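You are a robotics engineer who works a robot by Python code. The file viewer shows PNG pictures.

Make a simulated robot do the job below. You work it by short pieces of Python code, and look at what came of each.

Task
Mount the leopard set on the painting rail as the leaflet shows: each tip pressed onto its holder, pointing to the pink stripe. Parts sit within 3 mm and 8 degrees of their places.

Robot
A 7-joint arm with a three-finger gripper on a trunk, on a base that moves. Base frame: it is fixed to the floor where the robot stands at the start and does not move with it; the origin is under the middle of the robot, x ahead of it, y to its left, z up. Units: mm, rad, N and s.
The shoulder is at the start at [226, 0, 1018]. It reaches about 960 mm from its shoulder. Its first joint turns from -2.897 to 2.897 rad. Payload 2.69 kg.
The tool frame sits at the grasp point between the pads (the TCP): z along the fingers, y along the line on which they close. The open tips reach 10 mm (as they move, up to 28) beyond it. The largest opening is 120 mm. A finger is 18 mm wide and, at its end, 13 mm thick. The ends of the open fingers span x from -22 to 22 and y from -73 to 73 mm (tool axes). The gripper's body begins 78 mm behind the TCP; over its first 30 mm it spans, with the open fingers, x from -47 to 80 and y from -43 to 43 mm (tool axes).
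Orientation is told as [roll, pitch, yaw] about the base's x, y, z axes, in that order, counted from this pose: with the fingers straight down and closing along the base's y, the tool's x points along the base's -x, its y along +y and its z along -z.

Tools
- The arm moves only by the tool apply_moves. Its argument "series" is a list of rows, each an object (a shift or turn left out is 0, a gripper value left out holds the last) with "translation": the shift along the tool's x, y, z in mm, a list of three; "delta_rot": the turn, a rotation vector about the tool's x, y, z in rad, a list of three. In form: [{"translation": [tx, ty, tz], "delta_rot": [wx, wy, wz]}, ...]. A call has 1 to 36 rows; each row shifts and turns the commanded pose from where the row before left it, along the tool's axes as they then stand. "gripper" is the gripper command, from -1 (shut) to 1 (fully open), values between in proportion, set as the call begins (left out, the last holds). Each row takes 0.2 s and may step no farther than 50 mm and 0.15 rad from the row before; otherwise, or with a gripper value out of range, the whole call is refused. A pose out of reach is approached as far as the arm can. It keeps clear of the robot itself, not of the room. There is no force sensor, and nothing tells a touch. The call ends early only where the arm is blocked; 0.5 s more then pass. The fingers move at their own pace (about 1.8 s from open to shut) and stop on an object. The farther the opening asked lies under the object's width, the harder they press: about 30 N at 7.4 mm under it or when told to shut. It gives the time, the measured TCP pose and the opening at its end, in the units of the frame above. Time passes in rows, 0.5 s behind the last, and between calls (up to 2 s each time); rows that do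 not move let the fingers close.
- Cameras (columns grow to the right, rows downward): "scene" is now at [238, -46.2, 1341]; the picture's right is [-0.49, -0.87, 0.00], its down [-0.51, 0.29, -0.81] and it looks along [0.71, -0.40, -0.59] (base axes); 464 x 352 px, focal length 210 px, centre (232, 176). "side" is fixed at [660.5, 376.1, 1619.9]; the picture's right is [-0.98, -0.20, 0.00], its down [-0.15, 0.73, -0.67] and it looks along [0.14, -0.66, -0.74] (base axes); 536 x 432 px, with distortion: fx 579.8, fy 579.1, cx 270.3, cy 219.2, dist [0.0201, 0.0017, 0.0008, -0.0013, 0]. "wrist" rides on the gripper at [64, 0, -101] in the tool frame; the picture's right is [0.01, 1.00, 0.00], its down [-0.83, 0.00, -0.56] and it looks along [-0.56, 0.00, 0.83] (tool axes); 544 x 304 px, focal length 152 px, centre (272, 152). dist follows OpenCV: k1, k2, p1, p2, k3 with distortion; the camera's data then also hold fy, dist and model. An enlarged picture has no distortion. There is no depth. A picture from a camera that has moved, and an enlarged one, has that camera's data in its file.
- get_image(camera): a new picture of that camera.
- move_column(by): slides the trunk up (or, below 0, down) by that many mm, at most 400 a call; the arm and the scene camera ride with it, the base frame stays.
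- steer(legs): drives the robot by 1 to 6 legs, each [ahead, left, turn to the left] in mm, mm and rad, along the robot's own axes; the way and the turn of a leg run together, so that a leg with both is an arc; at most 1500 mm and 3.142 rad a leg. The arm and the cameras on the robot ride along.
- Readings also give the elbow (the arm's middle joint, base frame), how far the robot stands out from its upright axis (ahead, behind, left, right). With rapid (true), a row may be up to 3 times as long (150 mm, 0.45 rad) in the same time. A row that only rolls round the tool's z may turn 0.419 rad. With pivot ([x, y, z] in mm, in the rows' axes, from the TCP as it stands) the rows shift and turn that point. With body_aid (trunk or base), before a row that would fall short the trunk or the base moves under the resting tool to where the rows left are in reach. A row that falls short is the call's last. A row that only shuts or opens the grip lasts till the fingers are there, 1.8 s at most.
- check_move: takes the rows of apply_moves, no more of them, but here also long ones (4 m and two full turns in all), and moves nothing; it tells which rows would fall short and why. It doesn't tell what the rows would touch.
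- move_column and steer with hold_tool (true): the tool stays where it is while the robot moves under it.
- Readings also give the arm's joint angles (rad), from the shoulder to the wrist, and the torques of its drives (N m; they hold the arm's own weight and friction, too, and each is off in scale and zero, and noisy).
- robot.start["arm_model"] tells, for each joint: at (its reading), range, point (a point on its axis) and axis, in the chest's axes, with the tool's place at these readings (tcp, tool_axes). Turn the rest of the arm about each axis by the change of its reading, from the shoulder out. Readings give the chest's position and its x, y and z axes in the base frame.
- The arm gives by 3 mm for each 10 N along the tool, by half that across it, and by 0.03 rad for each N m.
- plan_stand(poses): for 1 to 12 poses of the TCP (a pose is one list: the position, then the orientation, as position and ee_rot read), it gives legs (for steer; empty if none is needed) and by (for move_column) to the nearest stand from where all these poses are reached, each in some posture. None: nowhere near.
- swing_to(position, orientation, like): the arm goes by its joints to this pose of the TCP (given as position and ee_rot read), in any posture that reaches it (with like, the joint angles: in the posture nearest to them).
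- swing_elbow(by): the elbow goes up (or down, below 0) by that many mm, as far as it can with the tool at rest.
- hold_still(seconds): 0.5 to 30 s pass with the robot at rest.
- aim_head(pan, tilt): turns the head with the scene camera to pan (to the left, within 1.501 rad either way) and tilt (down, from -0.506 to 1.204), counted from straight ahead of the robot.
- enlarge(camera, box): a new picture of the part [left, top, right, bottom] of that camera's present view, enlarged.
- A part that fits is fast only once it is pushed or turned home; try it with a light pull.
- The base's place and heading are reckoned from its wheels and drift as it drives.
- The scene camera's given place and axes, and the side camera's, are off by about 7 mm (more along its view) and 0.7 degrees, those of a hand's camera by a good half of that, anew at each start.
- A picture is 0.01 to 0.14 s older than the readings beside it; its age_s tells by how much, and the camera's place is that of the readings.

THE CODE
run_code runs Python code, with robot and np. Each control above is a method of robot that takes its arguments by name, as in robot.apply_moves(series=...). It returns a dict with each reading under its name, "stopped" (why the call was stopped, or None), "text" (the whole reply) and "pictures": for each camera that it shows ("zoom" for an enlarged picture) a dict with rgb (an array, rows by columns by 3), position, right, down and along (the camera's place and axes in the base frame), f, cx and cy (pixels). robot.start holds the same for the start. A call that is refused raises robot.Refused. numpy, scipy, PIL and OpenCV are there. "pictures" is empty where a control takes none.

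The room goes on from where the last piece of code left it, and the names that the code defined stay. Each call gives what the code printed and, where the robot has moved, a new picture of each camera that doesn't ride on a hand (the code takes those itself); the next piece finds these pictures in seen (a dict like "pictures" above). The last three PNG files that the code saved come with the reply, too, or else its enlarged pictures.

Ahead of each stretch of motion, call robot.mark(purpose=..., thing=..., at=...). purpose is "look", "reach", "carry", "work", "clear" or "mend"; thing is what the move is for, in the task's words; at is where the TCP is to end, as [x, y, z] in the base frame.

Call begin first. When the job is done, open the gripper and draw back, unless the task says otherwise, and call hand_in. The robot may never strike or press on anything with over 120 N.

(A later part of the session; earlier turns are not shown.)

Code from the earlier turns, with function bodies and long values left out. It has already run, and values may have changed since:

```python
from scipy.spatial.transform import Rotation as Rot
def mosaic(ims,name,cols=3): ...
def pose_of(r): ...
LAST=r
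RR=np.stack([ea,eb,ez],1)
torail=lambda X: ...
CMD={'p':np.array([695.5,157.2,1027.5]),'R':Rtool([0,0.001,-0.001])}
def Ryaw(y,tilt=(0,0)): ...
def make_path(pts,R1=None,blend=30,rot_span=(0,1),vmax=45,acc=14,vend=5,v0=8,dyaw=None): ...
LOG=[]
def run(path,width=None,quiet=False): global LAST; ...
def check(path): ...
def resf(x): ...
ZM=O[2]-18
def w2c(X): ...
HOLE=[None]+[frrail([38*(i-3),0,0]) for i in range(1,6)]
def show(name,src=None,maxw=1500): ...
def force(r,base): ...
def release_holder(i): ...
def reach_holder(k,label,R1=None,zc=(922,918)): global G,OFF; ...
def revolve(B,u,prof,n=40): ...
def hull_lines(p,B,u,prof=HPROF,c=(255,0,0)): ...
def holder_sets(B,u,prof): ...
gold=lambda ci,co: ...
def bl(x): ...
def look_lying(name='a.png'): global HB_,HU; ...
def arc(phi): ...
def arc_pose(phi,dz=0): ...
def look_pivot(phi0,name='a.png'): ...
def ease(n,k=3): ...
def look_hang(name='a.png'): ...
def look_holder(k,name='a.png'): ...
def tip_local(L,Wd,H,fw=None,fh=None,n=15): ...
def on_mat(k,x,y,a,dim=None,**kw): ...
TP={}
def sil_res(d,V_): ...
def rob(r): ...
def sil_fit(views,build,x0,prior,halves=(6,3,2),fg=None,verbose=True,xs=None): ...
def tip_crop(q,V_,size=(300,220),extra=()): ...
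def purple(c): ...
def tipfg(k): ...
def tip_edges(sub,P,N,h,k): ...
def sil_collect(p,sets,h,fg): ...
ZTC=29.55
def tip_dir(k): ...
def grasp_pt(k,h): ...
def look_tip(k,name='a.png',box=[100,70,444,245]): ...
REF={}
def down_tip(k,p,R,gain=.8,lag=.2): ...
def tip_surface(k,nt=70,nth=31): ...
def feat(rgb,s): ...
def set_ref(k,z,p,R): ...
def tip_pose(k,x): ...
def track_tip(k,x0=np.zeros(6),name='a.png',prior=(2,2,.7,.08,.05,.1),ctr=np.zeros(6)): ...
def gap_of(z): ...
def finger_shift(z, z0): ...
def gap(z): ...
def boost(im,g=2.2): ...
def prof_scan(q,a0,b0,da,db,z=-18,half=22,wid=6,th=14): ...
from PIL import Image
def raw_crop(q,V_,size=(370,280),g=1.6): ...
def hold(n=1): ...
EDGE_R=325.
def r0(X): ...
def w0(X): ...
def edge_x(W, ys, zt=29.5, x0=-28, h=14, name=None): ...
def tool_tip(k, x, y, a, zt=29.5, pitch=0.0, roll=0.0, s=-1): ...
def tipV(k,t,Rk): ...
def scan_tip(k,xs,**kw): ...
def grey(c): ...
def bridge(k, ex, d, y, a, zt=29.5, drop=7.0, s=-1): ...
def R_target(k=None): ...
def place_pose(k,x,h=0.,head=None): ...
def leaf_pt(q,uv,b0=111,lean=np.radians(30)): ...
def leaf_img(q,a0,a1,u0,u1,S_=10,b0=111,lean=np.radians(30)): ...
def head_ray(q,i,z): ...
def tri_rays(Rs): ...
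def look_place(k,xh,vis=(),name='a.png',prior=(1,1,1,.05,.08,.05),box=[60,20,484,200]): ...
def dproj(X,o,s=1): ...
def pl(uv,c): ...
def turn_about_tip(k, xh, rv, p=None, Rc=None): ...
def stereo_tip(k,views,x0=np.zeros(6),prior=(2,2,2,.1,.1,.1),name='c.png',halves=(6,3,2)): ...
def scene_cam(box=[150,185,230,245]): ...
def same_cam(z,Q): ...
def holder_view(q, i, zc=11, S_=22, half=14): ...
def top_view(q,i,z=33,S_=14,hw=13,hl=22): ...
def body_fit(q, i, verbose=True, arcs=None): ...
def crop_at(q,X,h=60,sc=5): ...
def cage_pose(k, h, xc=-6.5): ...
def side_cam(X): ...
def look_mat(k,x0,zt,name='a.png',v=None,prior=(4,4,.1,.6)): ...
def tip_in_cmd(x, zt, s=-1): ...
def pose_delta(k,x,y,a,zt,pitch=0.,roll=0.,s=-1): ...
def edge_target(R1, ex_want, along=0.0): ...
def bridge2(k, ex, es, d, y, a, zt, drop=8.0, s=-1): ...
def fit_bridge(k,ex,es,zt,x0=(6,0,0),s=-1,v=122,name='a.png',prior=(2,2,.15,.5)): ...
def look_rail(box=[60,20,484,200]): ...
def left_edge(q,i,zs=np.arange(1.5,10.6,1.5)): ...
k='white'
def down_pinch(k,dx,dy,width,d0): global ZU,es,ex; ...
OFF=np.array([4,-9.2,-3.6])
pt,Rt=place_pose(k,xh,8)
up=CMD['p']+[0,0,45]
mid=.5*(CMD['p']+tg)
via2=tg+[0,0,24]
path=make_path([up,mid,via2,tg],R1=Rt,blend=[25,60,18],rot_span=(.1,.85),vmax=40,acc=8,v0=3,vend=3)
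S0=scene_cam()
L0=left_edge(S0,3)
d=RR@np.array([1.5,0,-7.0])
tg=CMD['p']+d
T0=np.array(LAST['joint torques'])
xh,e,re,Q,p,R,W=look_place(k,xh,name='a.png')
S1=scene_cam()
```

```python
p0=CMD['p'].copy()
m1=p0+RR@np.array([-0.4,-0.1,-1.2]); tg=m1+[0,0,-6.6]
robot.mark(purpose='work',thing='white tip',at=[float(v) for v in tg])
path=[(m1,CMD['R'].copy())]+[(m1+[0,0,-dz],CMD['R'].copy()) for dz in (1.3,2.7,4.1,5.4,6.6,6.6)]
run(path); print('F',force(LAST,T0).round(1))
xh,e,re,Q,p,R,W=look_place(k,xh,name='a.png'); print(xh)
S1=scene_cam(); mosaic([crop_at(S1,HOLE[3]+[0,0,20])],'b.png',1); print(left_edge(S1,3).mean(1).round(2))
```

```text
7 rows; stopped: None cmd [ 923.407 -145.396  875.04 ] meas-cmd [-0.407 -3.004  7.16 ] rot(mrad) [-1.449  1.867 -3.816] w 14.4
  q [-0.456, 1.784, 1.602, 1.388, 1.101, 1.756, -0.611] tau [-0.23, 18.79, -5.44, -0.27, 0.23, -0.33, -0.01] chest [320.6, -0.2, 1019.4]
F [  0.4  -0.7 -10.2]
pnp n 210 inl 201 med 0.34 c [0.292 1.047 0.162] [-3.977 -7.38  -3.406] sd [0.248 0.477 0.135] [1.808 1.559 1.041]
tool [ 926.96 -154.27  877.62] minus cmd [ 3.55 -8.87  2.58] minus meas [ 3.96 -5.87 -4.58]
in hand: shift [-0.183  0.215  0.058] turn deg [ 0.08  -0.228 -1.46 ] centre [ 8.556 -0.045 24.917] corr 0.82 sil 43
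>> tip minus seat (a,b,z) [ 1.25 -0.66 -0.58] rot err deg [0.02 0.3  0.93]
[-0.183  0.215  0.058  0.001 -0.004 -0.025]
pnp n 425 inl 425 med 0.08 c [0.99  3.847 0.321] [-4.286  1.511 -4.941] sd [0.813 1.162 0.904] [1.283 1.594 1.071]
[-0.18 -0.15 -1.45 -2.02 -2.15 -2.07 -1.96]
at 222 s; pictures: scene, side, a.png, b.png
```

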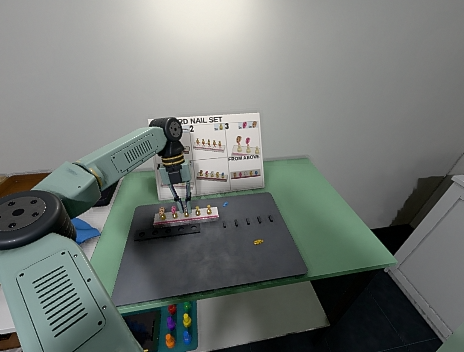

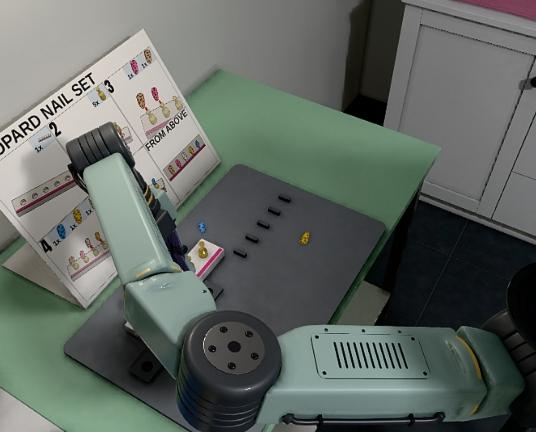

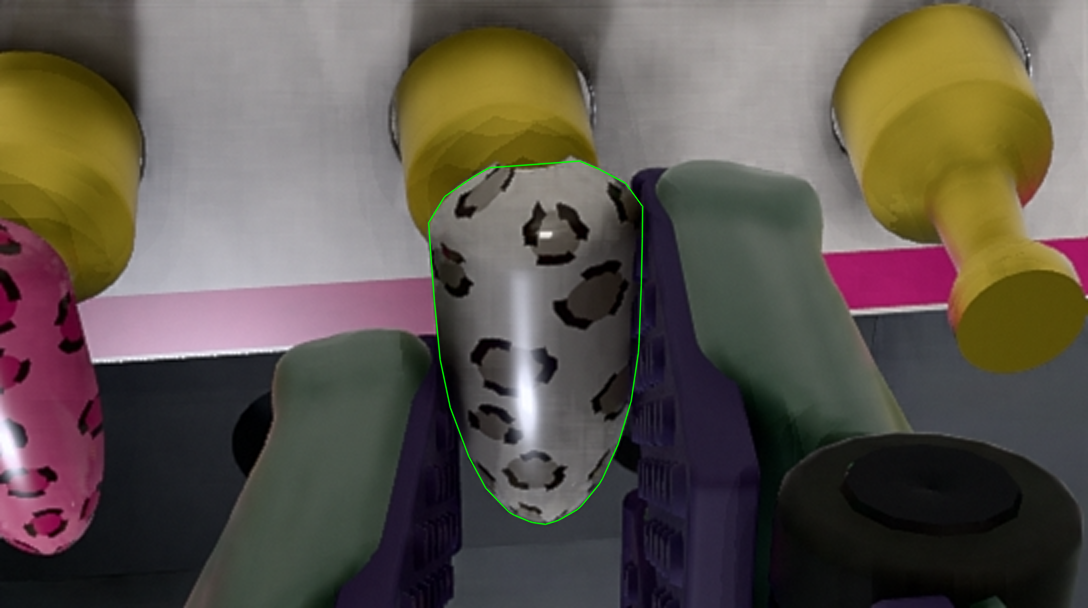

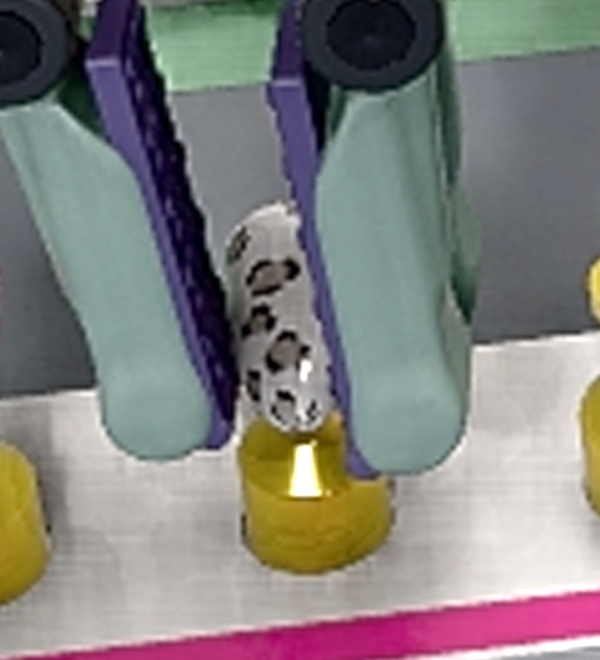

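```python
p0=CMD['p'].copy(); Rc=CMD['R'].copy()
robot.mark(purpose='work',thing='white tip',at=[float(v) for v in p0+[0,0,2.3]])
run([(p0+[0,0,-dz],Rc) for dz in (.8,1.5,1.5,1.5,0.3,-1.,-2.3)]); print('F',force(LAST,T0).round(1))
xh,e,re,Q,p,R,W=look_place(k,xh,name='a.png'); print(xh)
S1=scene_cam(); mosaic([crop_at(S1,HOLE[3]+[0,0,20])],'b.png',1); print(left_edge(S1,3).round(2).T)
```

```text
7 rows; stopped: None cmd [ 923.407 -145.396  877.34 ] meas-cmd [-0.007 -2.604  4.86 ] rot(mrad) [-3.243  2.543 -3.248] w 14.1
  q [-0.459, 1.784, 1.602, 1.388, 1.1, 1.756, -0.609] tau [-0.38, 21.02, -6.19, -1.13, 0.13, 0.41, 0.03] chest [320.9, -0.4, 1019.1]
F [ 0.   1.1 -5.6]
pnp n 213 inl 207 med 0.3 c [0.06  1.137 0.232] [-5.136 -8.299 -3.876] sd [0.239 0.475 0.133] [1.809 1.511 1.037]
tool [ 927.21 -153.83  877.58] minus cmd [ 3.8  -8.43  0.24] minus meas [ 3.81 -5.83 -4.62]
in hand: shift [-0.281  0.244 -0.005] turn deg [ 0.869 -0.356 -2.113] centre [ 8.459 -0.016 24.854] corr 0.83 sil 42
>> tip minus seat (a,b,z) [ 0.84 -0.62 -0.52] rot err deg [-0.09  1.08  1.32]
[-0.281  0.244 -0.005  0.015 -0.006 -0.037]
pnp n 426 inl 424 med 0.09 c [0.977 3.838 0.491] [-4.169  1.642 -4.844] sd [0.824 1.171 0.907] [1.293 1.611 1.081]
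[[-7.76 -7.74 -7.96 -8.02 -8.02 -8.   -7.84]
 [ 7.3   7.32  6.58  3.52  3.14  3.2   3.3 ]]
at 224 s; pictures: scene, side, a.png, b.png
```

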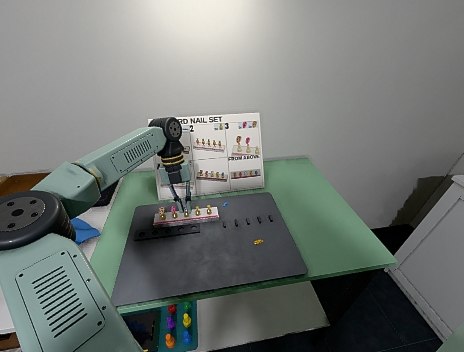

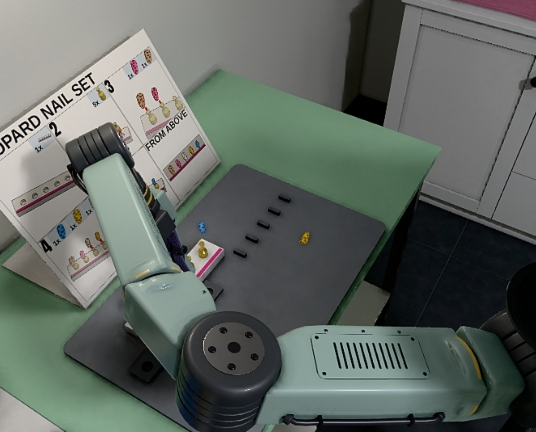

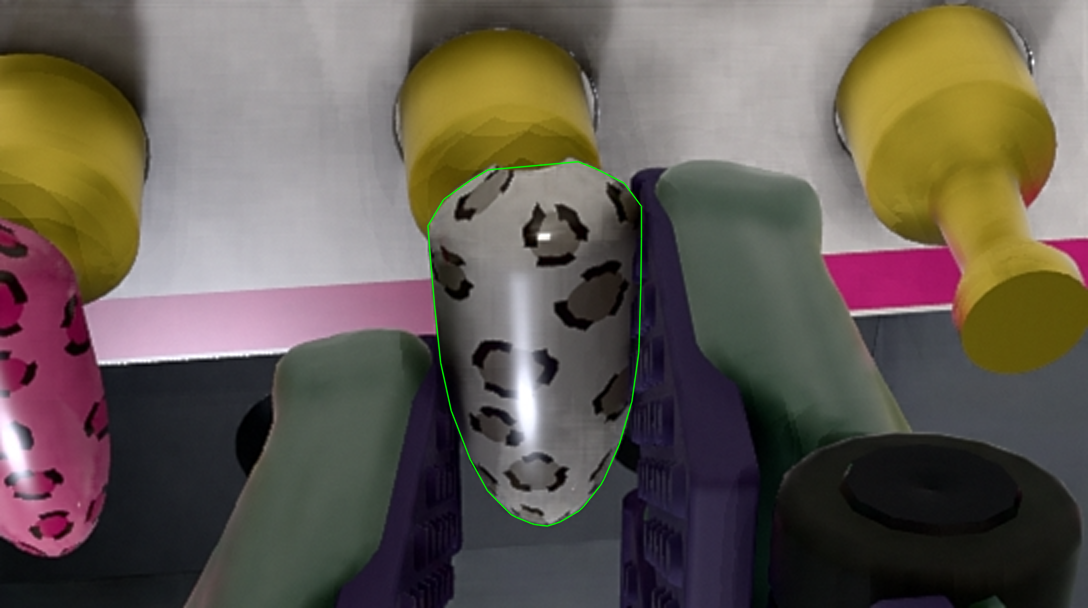

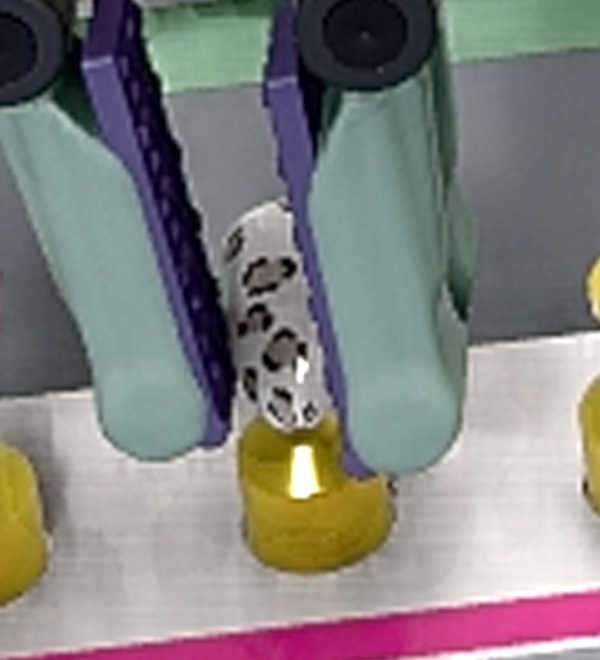

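```python
p0=CMD['p'].copy(); Rc=CMD['R'].copy()
robot.mark(purpose='clear',thing='white tip',at=[float(v) for v in p0+[0,0,.7]])
run([(p0+[0,0,.7],Rc)]*2,width=20.5); print('F',force(LAST,T0).round(1))
xh=scan_tip(k,[xh+np.r_[dx,dy,dz,0,0,0] for dx in (0,) for dy in (-1.5,0,1.5) for dz in (0,-2)],prior=(2,2,2,.05,.08,.05))[0]
xh,e,re,Q,p,R,W=look_place(k,xh,name='a.png'); print(xh)
S1=scene_cam(); mosaic([crop_at(S1,HOLE[3]+[0,0,20])],'b.png',1); L1=left_edge(S1,3); print(L1.round(2).T)
```

```text
2 rows; stopped: None cmd [ 923.407 -145.396  878.04 ] meas-cmd [ 1.393 -1.604  1.96 ] rot(mrad) [ 3.231 -2.032 -4.519] w 20.6
  q [-0.459, 1.785, 1.606, 1.393, 1.105, 1.754, -0.613] tau [-0.07, 24.22, -8.49, -1.01, -0.41, 0.42, -0.01] chest [321.9, -0.2, 1018.9]
F [0.2 0.1 1. ]
in hand: shift [-1.069  1.214 -2.327] turn deg [-1.077  0.231 -1.593] centre [ 7.67   0.954 22.532] corr 0.82 sil 86
pnp n 209 inl 197 med 0.35 c [-0.465  1.286  0.202] [-4.798 -5.491 -2.085] sd [0.269 0.49  0.15 ] [1.838 1.741 1.084]
tool [ 927.82 -152.81  875.6 ] minus cmd [ 4.41 -7.41 -2.44] minus meas [ 3.02 -5.81 -4.4 ]
in hand: shift [-1.063  1.216 -2.341] turn deg [-1.112  0.237 -1.586] centre [ 7.677  0.956 22.518] corr 0.82 sil 87
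>> tip minus seat (a,b,z) [ 0.21 -0.49  0.03] rot err deg [ 0.49 -0.56  1.47]
[-1.063  1.216 -2.341 -0.019  0.004 -0.028]
pnp n 426 inl 423 med 0.09 c [1.137 4.192 0.409] [-4.571  1.717 -5.137] sd [0.834 1.161 0.917] [1.288 1.632 1.072]
[[-7.94 -7.94 -7.98 -7.84 -7.82 -7.88 -7.9 ]
 [ 6.86  6.38  6.1   6.02  6.26  6.32  6.26]]
at 225 s; pictures: scene, side, a.png, b.png
```

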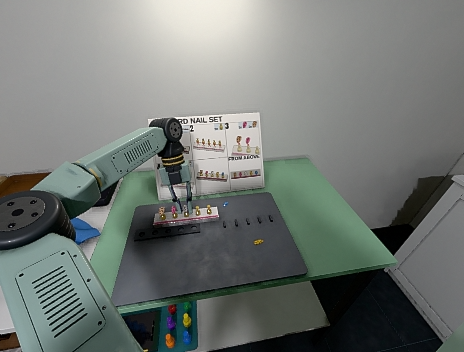

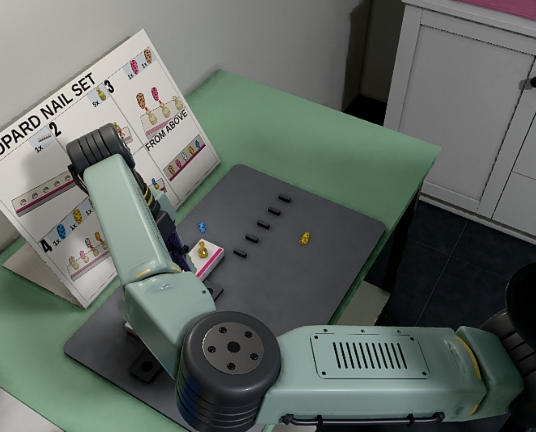

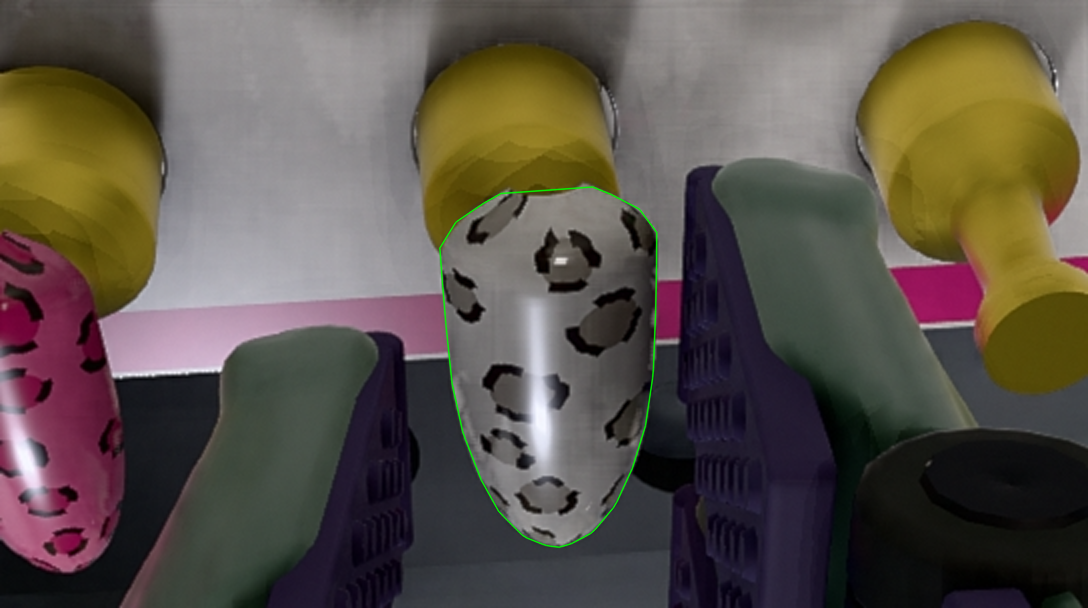

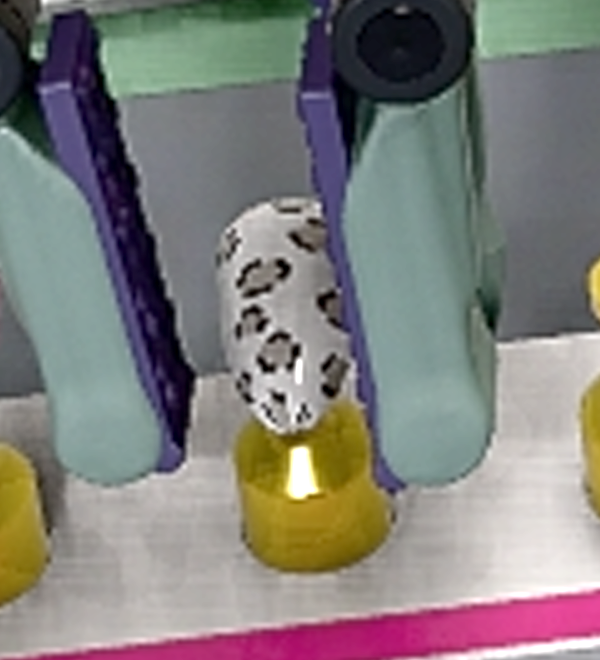

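```python
p0=CMD['p'].copy(); Rc=CMD['R'].copy(); e0=e.copy()
tg=p0+RR@[4.4,0,0]
robot.mark(purpose='work',thing='white tip',at=[float(v) for v in tg])
run(make_path([tg],vmax=1.6,acc=.6,v0=1.5,vend=.7),quiet=True)
xh=scan_tip(k,[xh+np.r_[0,dy,0,0,0,0] for dy in (-3,-4,-5)],prior=(2,2,1,.05,.08,.05))[0]
xh,e,re,Q,p,R,W=look_place(k,xh,name='a.png'); print(xh,e-e0)
S1=scene_cam(); mosaic([crop_at(S1,HOLE[3]+[0,0,20])],'b.png',1); L2=left_edge(S1,3); print(L2.round(2).T,(L2-L1).round(2).T)
```

```text
4 rows; stopped: None cmd [ 921.944 -149.546  878.04 ] meas-cmd [ 0.956 -0.354 -0.14 ] rot(mrad) [ 3.231 -2.032 -4.519] w 20.6
in hand: shift [-1.723 -2.763 -2.515] turn deg [-1.552  0.083 -1.537] centre [ 7.016 -3.023 22.344] corr 0.81 sil 77
pnp n 209 inl 197 med 0.34 c [0.11  0.078 2.135] [-4.143 -7.069 -2.193] sd [0.238 0.479 0.129] [1.847 1.505 1.076]
tool [ 926.62 -156.86  875.31] minus cmd [ 4.68 -7.31 -2.72] minus meas [ 3.72 -6.96 -2.59]
in hand: shift [-1.709 -2.76  -2.548] turn deg [-1.583  0.101 -1.527] centre [ 7.031 -3.021 22.311] corr 0.81 sil 79
>> tip minus seat (a,b,z) [ 0.4  -0.82 -0.3 ] rot err deg [ 0.42 -0.97  1.53]
[-1.709 -2.76  -2.548 -0.028  0.002 -0.027] [ 0.196 -0.334 -0.325]
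pnp n 426 inl 422 med 0.08 c [0.938 3.945 0.218] [-4.378  1.387 -4.901] sd [0.832 1.167 0.918] [1.294 1.63  1.076]
[[-7.94 -7.92 -7.96 -7.92 -7.9  -7.92 -7.92]
 [ 7.14  7.16  7.16  6.98  6.92  7.04  7.18]] [[ 0.    0.02  0.02 -0.08 -0.08 -0.04 -0.02]
 [ 0.28  0.78  1.06  0.96  0.66  0.72  0.92]]
at 226 s; pictures: scene, side, a.png, b.png
```

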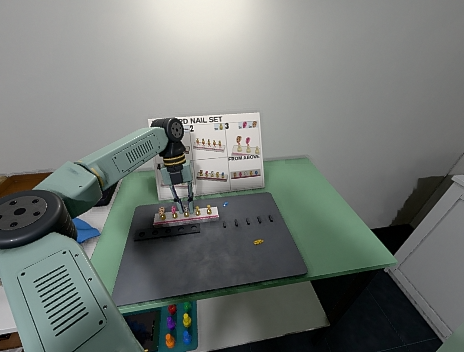

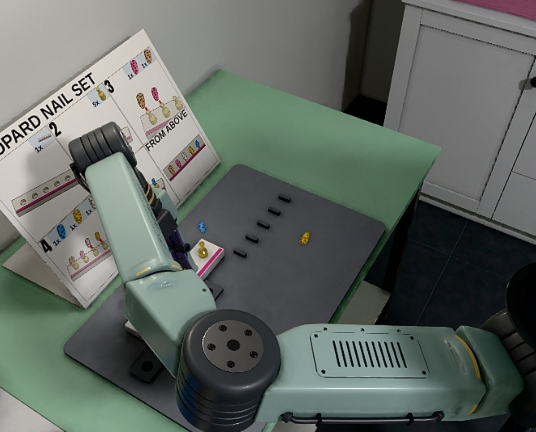

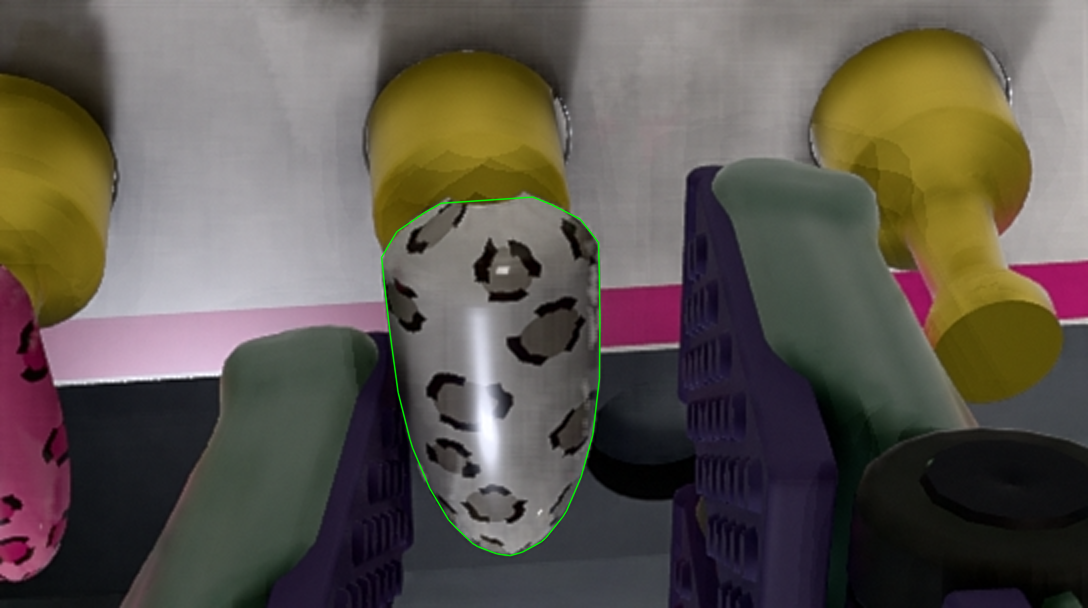

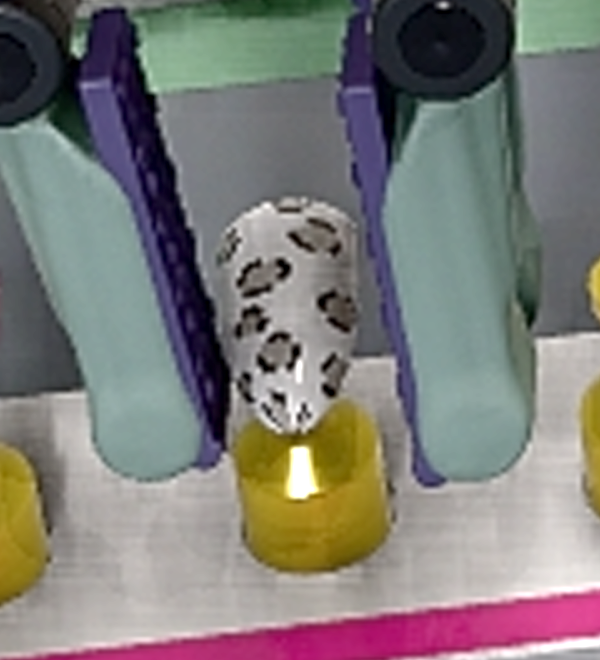

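```python
e1=e.copy(); re1=re.copy()
run([(CMD['p']+RR@[.6,0,0],Rc),(CMD['p']+RR@[1.2,0,0],Rc)],quiet=True)
xh=scan_tip(k,[xh+np.r_[0,dy,0,0,0,0] for dy in (0,-.6)],prior=(2,2,1,.05,.08,.05))[0]
xh,e,re,Q,p,R,W=look_place(k,xh,name='a.png'); print(xh,e-e1,np.degrees(re-re1))
S1=scene_cam(); mosaic([crop_at(S1,HOLE[3]+[0,0,20])],'b.png',1); L3=left_edge(S1,3); print(L3.round(2).T,(L3-L2).round(2).T)
```

```text
2 rows; stopped: None cmd [ 921.545 -150.678  878.04 ] meas-cmd [ 1.355 -1.122  1.06 ] rot(mrad) [ 3.231 -2.032 -4.519] w 20.6
in hand: shift [-1.494 -2.924 -2.909] turn deg [-0.089  0.222 -1.902] centre [ 7.246 -3.185 21.95 ] corr 0.82 sil 77
pnp n 212 inl 197 med 0.31 c [-0.711  0.568  0.823] [-2.968 -7.275 -3.094] sd [0.217 0.463 0.121] [1.816 1.374 1.028]
tool [ 925.84 -158.1   875.21] minus cmd [ 4.29 -7.42 -2.83] minus meas [ 2.94 -6.3  -3.89]
in hand: shift [-1.484 -2.924 -2.925] turn deg [-0.107  0.232 -1.893] centre [ 7.255 -3.184 21.934] corr 0.82 sil 76
>> tip minus seat (a,b,z) [ 1.61 -0.83 -0.12] rot err deg [0.53 0.62 1.43]
[-1.484 -2.924 -2.925 -0.002  0.004 -0.033] [ 1.206 -0.012  0.181] [ 0.115  1.587 -0.102]
pnp n 423 inl 421 med 0.09 c [0.925 3.977 0.192] [-4.359  1.344 -4.978] sd [0.827 1.165 0.914] [1.294 1.62  1.074]
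[[-7.74 -7.66 -7.56 -7.5  -7.34 -7.36 -7.34]
 [ 7.44  7.54  7.46  7.44  7.44  7.6   7.64]] [[0.2  0.26 0.4  0.42 0.56 0.56 0.58]
 [0.3  0.38 0.3  0.46 0.52 0.56 0.46]]
at 226 s; pictures: scene, side, a.png, b.png
```

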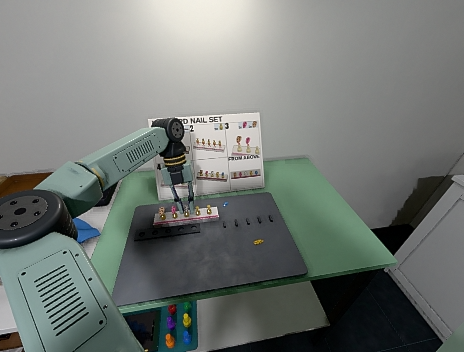

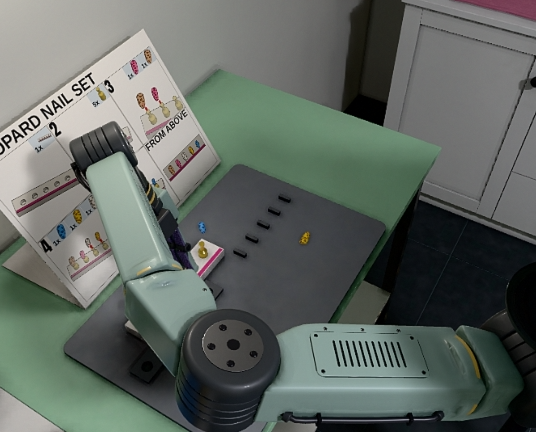

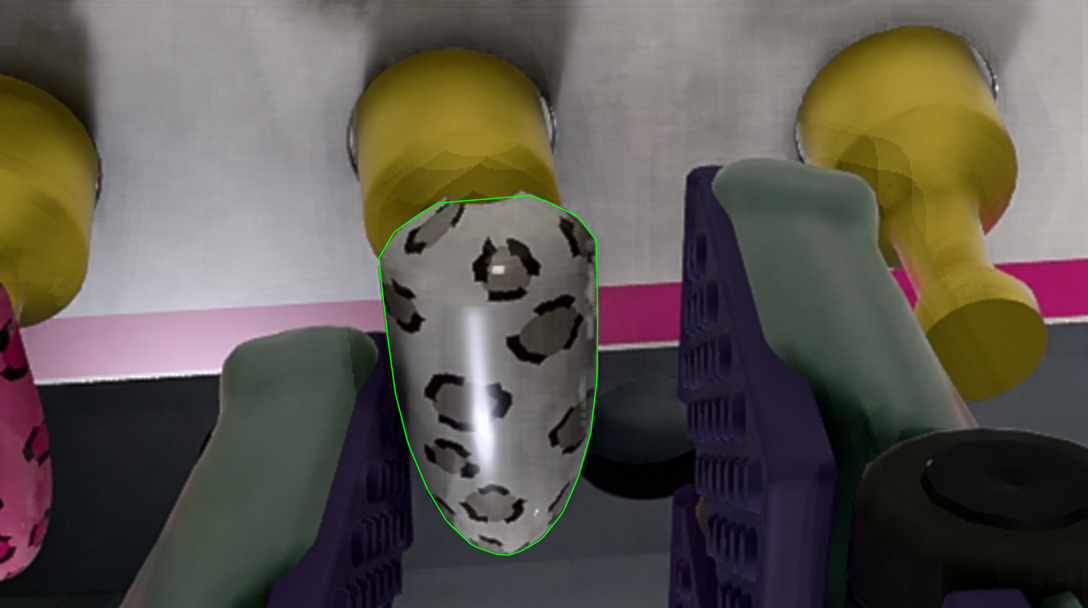

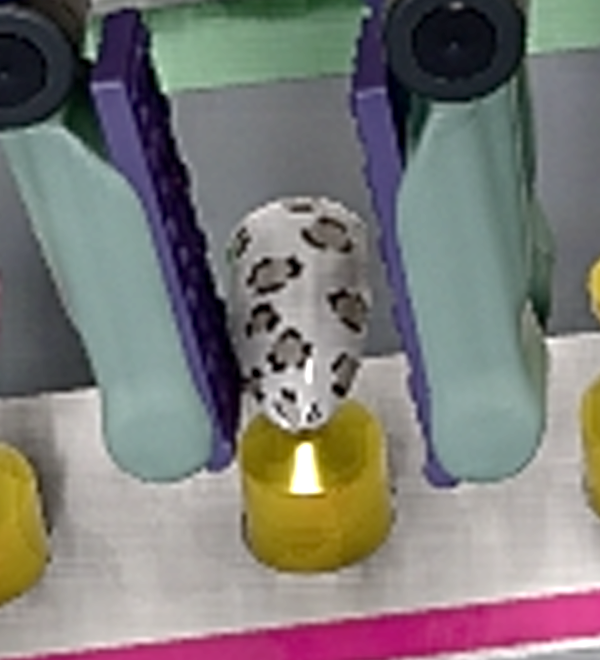

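```python
for c,r in LOG[-22:]:
    pm,Rm=pose_of(r); yaw=np.degrees(np.arctan2(-c['R'][1,0],-c['R'][0,0]))%360
    print(r.get('time',r.get('t','')),c['p'].round(2),'yaw',round(yaw,1),'meas-cmd',(pm-c['p']).round(2),'w',r['gripper_width'],'q',np.round(r['joint angles'],2),'tau',r['joint torques'][1:3])
print(ZM,ZTC,EDGE_R, [ (j['range']) for j in robot.start['arm_model']['joints']] if 'joints' in robot.start['arm_model'] else robot.start['arm_model'].keys())
```

```text
194.7 [ 944.34 -109.39  873.87] yaw 160.9 meas-cmd [ 0.56 -2.41 -0.67] w 18.9 q [-0.62  1.84  1.59  1.64  1.32  1.55 -0.68] tau [22.19, -9.03]
195.8 [ 942.94 -113.35  873.87] yaw 160.9 meas-cmd [ 0.66 -1.05  0.83] w 18.9 q [-0.62  1.84  1.59  1.65  1.31  1.55 -0.69] tau [21.93, -9.01]
197.7 [956.04 -77.28 886.94] yaw 160.9 meas-cmd [ 0.86 -1.42  0.66] w 23.1 q [-0.68  1.85  1.57  1.61  1.3   1.57 -0.6 ] tau [22.08, -8.77]
198.9 [955.86 -77.82 880.42] yaw 160.9 meas-cmd [-0.36 -1.48 -1.32] w 23.1 q [-0.68  1.84  1.58  1.62  1.31  1.56 -0.61] tau [21.42, -8.85]
199.8 [957.09 -74.33 880.42] yaw 160.9 meas-cmd [ 0.31 -2.47 -0.22] w 23.1 q [-0.68  1.84  1.58  1.61  1.31  1.56 -0.6 ] tau [21.65, -8.74]
200.9 [955.79 -78.01 880.42] yaw 160.9 meas-cmd [-0.39 -1.79  0.28] w 23.1 q [-0.68  1.84  1.58  1.61  1.31  1.56 -0.61] tau [22.38, -8.9]
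203.9 [ 916.06 -363.2   843.99] yaw 129.3 meas-cmd [ 2.84 -2.8   0.71] w 23.1 q [-0.01  1.76  1.66  1.28  1.37  1.54 -0.37] tau [25.58, -8.41]
205.1 [ 916.37 -362.94  834.29] yaw 129.3 meas-cmd [ 1.23 -2.56  1.41] w 23.0 q [-0.01  1.75  1.66  1.29  1.37  1.53 -0.38] tau [23.87, -7.55]
205.9 [ 916.37 -362.94  834.29] yaw 129.3 meas-cmd [ 2.63 -1.56 -0.59] w 11.4 q [-0.02  1.75  1.66  1.29  1.38  1.53 -0.38] tau [24.59, -7.95]
210.2 [ 857.67 -470.84  833.79] yaw 230.5 meas-cmd [ 0.93 -1.76  2.01] w 10.6 q [ 0.27  1.8   1.78  1.13  1.27  1.48 -2.25] tau [24.93, -7.11]
211.0 [ 853.78 -475.56  833.79] yaw 230.5 meas-cmd [ 1.82 -1.24  2.41] w 10.6 q [ 0.28  1.8   1.78  1.13  1.27  1.48 -2.25] tau [25.16, -6.95]
213.1 [ 844.56 -486.74  836.49] yaw 230.5 meas-cmd [ 1.14 -2.36  0.11] w 21.0 q [ 0.31  1.8   1.78  1.11  1.27  1.49 -2.27] tau [26.98, -7.48]
214.4 [ 845.77 -485.28  827.29] yaw 230.5 meas-cmd [ 1.73 -1.32 -0.29] w 21.0 q [ 0.3   1.79  1.79  1.12  1.28  1.48 -2.27] tau [26.5, -7.4]
214.9 [ 845.07 -486.13  827.29] yaw 230.5 meas-cmd [ 0.53 -0.77  1.31] w 21.0 q [ 0.3   1.79  1.79  1.12  1.28  1.48 -2.27] tau [26.97, -7.29]
215.7 [ 845.07 -486.13  827.29] yaw 230.5 meas-cmd [ 0.43 -0.87  1.31] w 15.0 q [ 0.3   1.79  1.79  1.12  1.28  1.48 -2.27] tau [27.42, -7.61]
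219.6 [ 923.87 -144.39  889.84] yaw 159.5 meas-cmd [ 0.23 -0.91  0.36] w 15.0 q [-0.46  1.8   1.59  1.38  1.09  1.77 -0.61] tau [23.7, -8.42]
220.7 [ 923.37 -145.81  882.84] yaw 159.5 meas-cmd [ 1.23 -1.99  0.16] w 14.4 q [-0.46  1.79  1.6   1.38  1.1   1.76 -0.61] tau [23.53, -8.39]
222.2 [ 923.41 -145.4   875.04] yaw 159.5 meas-cmd [-0.41 -3.    7.16] w 14.4 q [-0.46  1.78  1.6   1.39  1.1   1.76 -0.61] tau [18.79, -5.44]
223.9 [ 923.41 -145.4   877.34] yaw 159.5 meas-cmd [-0.01 -2.6   4.86] w 14.1 q [-0.46  1.78  1.6   1.39  1.1   1.76 -0.61] tau [21.02, -6.19]
224.6 [ 923.41 -145.4   878.04] yaw 159.5 meas-cmd [ 1.39 -1.6   1.96] w 20.6 q [-0.46  1.78  1.61  1.39  1.1   1.75 -0.61] tau [24.22, -8.49]
225.8 [ 921.94 -149.55  878.04] yaw 159.5 meas-cmd [ 0.96 -0.35 -0.14] w 20.6 q [-0.45  1.78  1.61  1.39  1.1   1.75 -0.62] tau [23.42, -8.46]
226.4 [ 921.55 -150.68  878.04] yaw 159.5 meas-cmd [ 1.35 -1.12  1.06] w 20.6 q [-0.45  1.78  1.61  1.4   1.1   1.75 -0.62] tau [24.4, -8.47]
803.0388493278754 29.55 325.0 dict_keys(['at', 'range', 'point', 'axis', 'slides', 'tcp', 'tool_axes'])
at 226 s; pictures: none, as the robot has not moved
```

```python
print(robot.start['arm_model']['range'])
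k='yellow'; OFF=np.array([4,-8.3,-3.4])
def to_yellow(yawd):
    yaw=np.radians(yawd); n=np.array([np.cos(yaw),np.sin(yaw),0])
    P=np.r_[TP[k][:2]-6.5*n[:2],ZM+ZTC+8]; tg=w2c(P)
    b0=CMD['p']+RR@[-3.2,0,0]; up=b0-CMD['R'][:,2]*42
    mid=.5*(up+tg); mid[2]=up[2]+5
    pre=[(CMD['p']+RR@[-1.4,0,0],CMD['R'].copy()),(CMD['p']+RR@[-3.0,0,0]-CMD['R'][:,2]*.5,CMD['R'].copy())]
    sv=dict(CMD); CMD['p']=pre[-1][0]
    path=make_path([up,mid,tg+[0,0,30],tg],R1=Ryaw(yaw),blend=[16,60,22],rot_span=(.14,.92),vmax=40,acc=8,v0=3,vend=3,dyaw=yaw-np.radians(159.5))
    CMD.update(sv); return pre+path,tg
for yd in (245,248,252,256,259.8):
    path,tg=to_yellow(yd); print(yd,len(path),check(path)[:300])
path,tg=to_yellow(248)
for p_,R_ in path: print(torail(p_+OFF+R_@[0,0,28]).round(1), np.degrees(np.arctan2(-R_[1,0],-R_[0,0])).round(1)%360)
```

```text
[[-2.86234, 2.86234], [-1.15192, 2.16421], [-2.56563, 2.56563], [0.03491, 2.56563], [-2.86234, 2.86234], [-2.00713, 2.00713], [-3.00197, 3.00197]]
245 22 every row is in reach
248 23 every row is in reach
252 23 every row is in reach
256 24 every row is in reach
259.8 24 every row is in reach
[ 4.9 -9.7 26.9] 159.5
[ 3.2 -9.5 27.4] 159.5
[ 2.9 -8.7 30.1] 159.5
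[ 1.8 -5.7 40.1] 159.5
[ 0.4 -1.  57.4] 159.5
[16.6 -9.3 67.8] 161.6
[ 34.9 -20.9  68.6] 167.5
[ 51.6 -31.3  69.3] 174.1
[ 66.2 -40.3  69.6] 180.8
[ 79.6 -48.5  69.1] 187.5
[ 92.2 -56.2  67.7] 194.0
[104.2 -63.5  65.6] 200.5
[115.9 -70.6  62.8] 206.9
[127.5 -77.6  59.3] 213.2
[139.  -84.6  55. ] 219.5
[150.7 -91.8  49.7] 225.6
[163.  -99.4  43.7] 231.7
[ 176.6 -107.9   37.1] 237.8
[ 190.6 -116.8   30.3] 243.0
[ 203.  -124.8   20.6] 247.1
[ 208.6 -128.4    4.9] 248.0
[ 208.8 -128.6   -5.6] 248.0
[ 208.8 -128.6   -8.5] 248.0
at 226 s; pictures: scene, side
```

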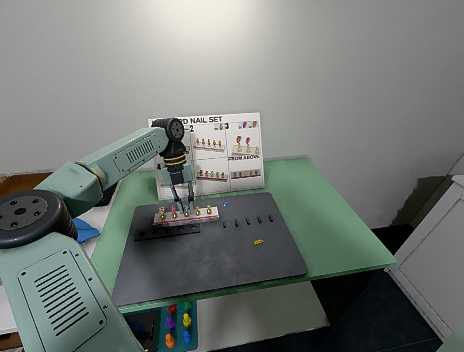

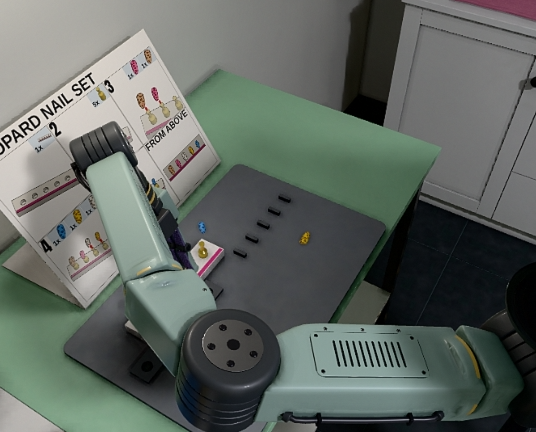

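```python
path,tg=to_yellow(250); print(check(path))
robot.mark(purpose='clear',thing='white tip',at=[float(v) for v in path[4][0]])
robot.mark(purpose='reach',thing='yellow tip',at=[float(v) for v in tg])
run(path,width=22)
ZU=132
xm,z=look_mat(k,(-6.5,0,np.radians(-9.8)),ZTC+8,name='a.png',v=132); print(xm)
X=HOLE[3]+[0,0,20]; S1=scene_cam(); V1=side_cam(X); xw=stereo_tip('white',[V1,S1]); print(left_edge(S1,3).mean(1).round(2))
```

```text
every row is in reach
23 rows; stopped: None cmd [ 733.354 -302.194  843.989] meas-cmd [1.846 1.994 0.511] rot(mrad) [-0.     0.    -2.138] w 22.0
  q [-0.265, 1.951, 1.644, 2.033, 1.257, 1.344, -2.939] tau [-0.09, 16.94, -8.17, -2.33, 0.02, 0.04, 0.05] chest [321.9, -0.3, 1019.3]
sil n [163] med [0.56] x [-9.087  0.9   -0.182 36.562] sd [0.119 0.022 0.003 0.248]
[-9.087  0.9   -0.182 36.562]
pnp n 437 inl 433 med 0.08 c [1.015 3.617 0.572] [-3.737  1.657 -4.931] sd [0.78  1.142 0.867] [1.258 1.525 1.059]
pnp n 111 inl 93 med 0.06 c [-0.32   0.566  0.701] [-0.282 -0.118 -0.357] sd [1.37  1.447 1.594] [1.496 1.635 0.933]
sil n [52, 34] med [0.26, 0.31] x [-0.05   0.239  0.238 -0.056  0.048 -0.009] sd [0.111 0.131 0.213 0.01  0.017 0.009]
>> white off seat [-0.05  0.24  0.24] deg [-3.24  2.75 -0.53]
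[-0.51 -0.47 -0.49 -0.48 -0.47 -0.46 -0.41]
at 231 s; pictures: scene, side, a.png, c.png
```

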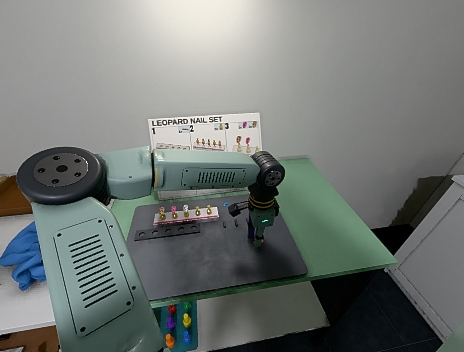

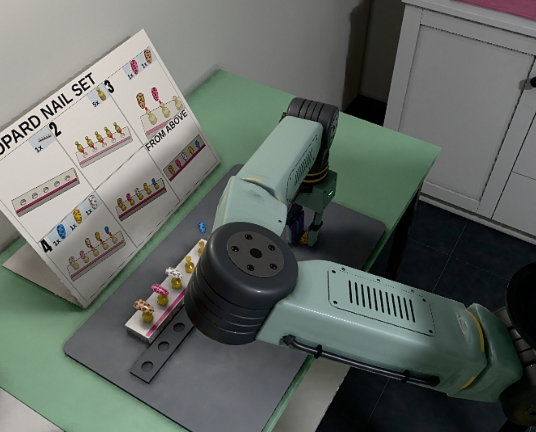

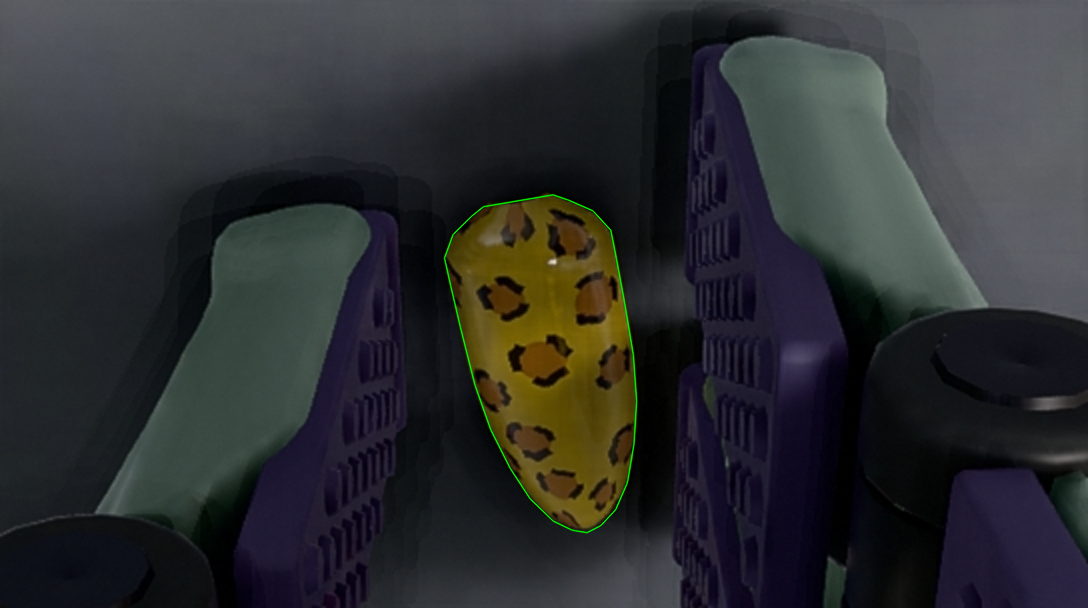

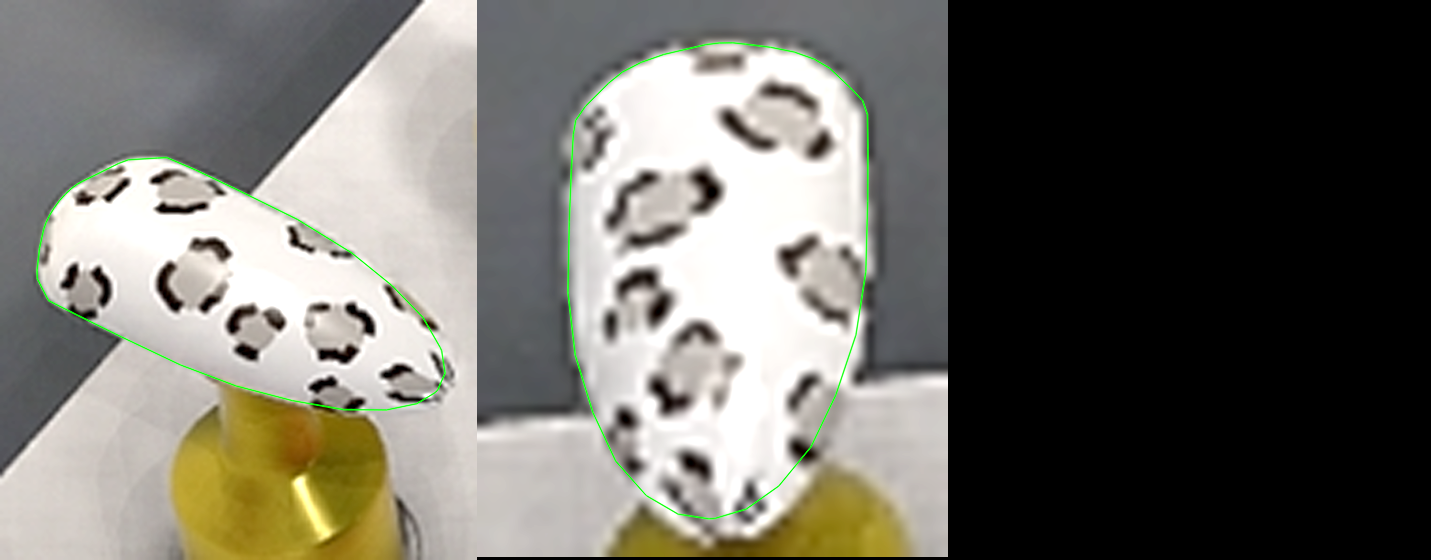

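```python
tg=CMD['p']+CMD['R']@[-1.8,0.5,9.5]
robot.mark(purpose='reach',thing='yellow tip',at=[float(v) for v in tg])
T0=np.array(LAST['joint torques']); pb=pose_of(LAST)[0]
run(make_path([tg],vmax=3.5,acc=1.2,v0=2,vend=1)); print(pose_of(LAST)[0]-pb, force(LAST,T0).round(1))
xm,z=look_mat(k,(xm[0]+1.8,xm[1]-.5,xm[2]),ZTC,name='a.png',v=132); print(xm)
t,Rk=tool_tip(k,*xm); REF[k]=dict(z=z,t=t,R=Rk); ZU=132
```

```text
5 rows; stopped: None cmd [ 733.208 -304.057  834.489] meas-cmd [0.292 0.057 1.911] rot(mrad) [-0.688 -1.878 -4.138] w 22.0
  q [-0.253, 1.941, 1.662, 2.033, 1.272, 1.332, -2.948] tau [0.32, 16.02, -7.59, -2.18, 0.02, -0.41, -0.07] chest [321.8, -0.1, 1019.3]
[-1.7 -3.8 -8.1] [-0.2 -1.6 -3.1]
sil n [156] med [0.52] x [-6.52   1.217 -0.18  28.919] sd [0.108 0.022 0.003 0.215]
[-6.52   1.217 -0.18  28.919]
at 232 s; pictures: scene, side, a.png
```

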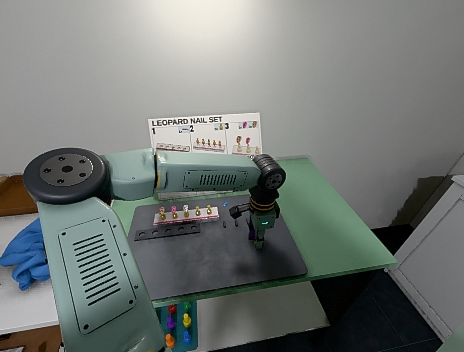

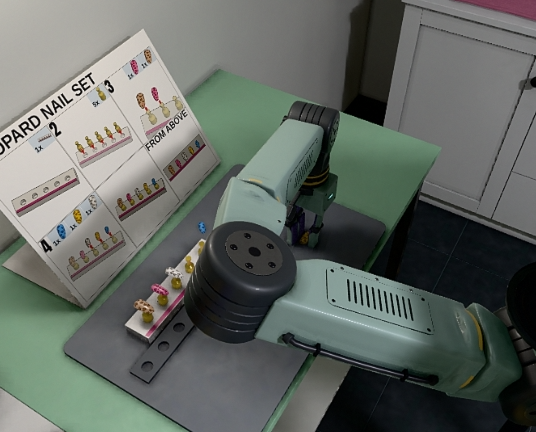

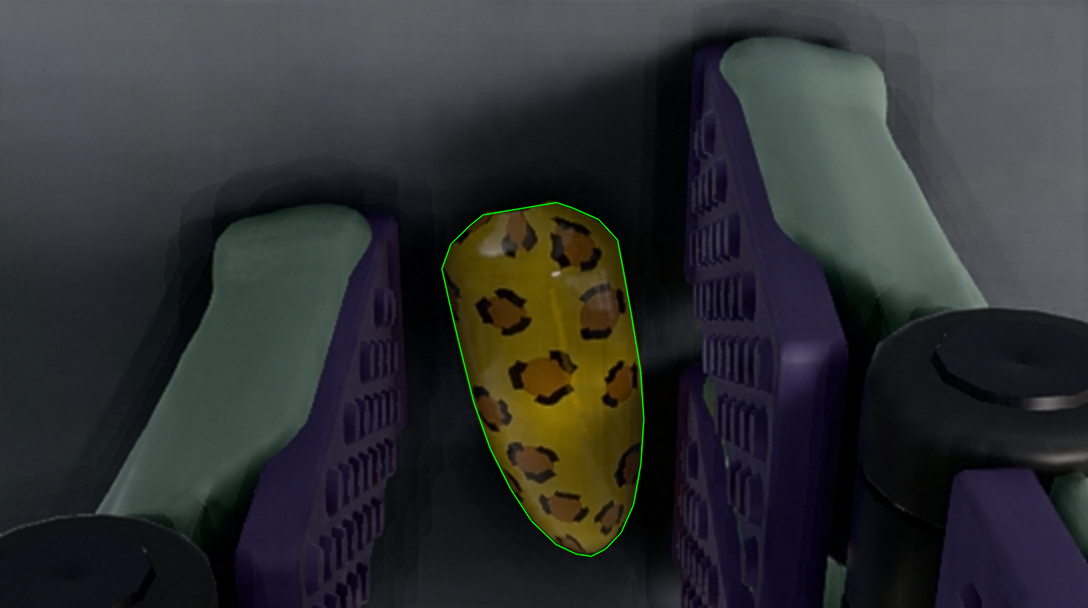

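```python
run(hold(1),width=9.0); print(force(LAST,T0).round(1))
xh=scan_tip(k,[pose_delta(k,xm[0],y,a,xm[3]) for y in (-1,0,1) for a in (-.18,-.09,0)],prior=(2,2,.7,.08,.05,.15))[0]
t,Rk=tip_pose(k,xh); print(t,Rot.from_matrix(Rk@np.diag([-1,1,-1.]).T).as_euler('xyz',degrees=True))
```

```text
1 rows; stopped: None cmd [ 733.208 -304.057  834.489] meas-cmd [ 0.392 -0.443  2.211] rot(mrad) [-0.341 -0.94   2.862] w 10.2
  q [-0.251, 1.943, 1.662, 2.032, 1.271, 1.332, -2.955] tau [-0.3, 17.3, -7.51, -1.35, -0.02, -0.04, 0.01] chest [321.8, -0.2, 1019.3]
[-0.3  0.1 -1.7]
in hand: shift [ 0.392 -0.753  0.816] turn deg [ 0.177 -0.972  6.543] centre [-6.128  0.464 29.735] corr 0.71 sil 37
[-6.128  0.464 29.735] [ 0.295 -0.943 -3.788]
at 233 s; pictures: scene, side, a.png
```

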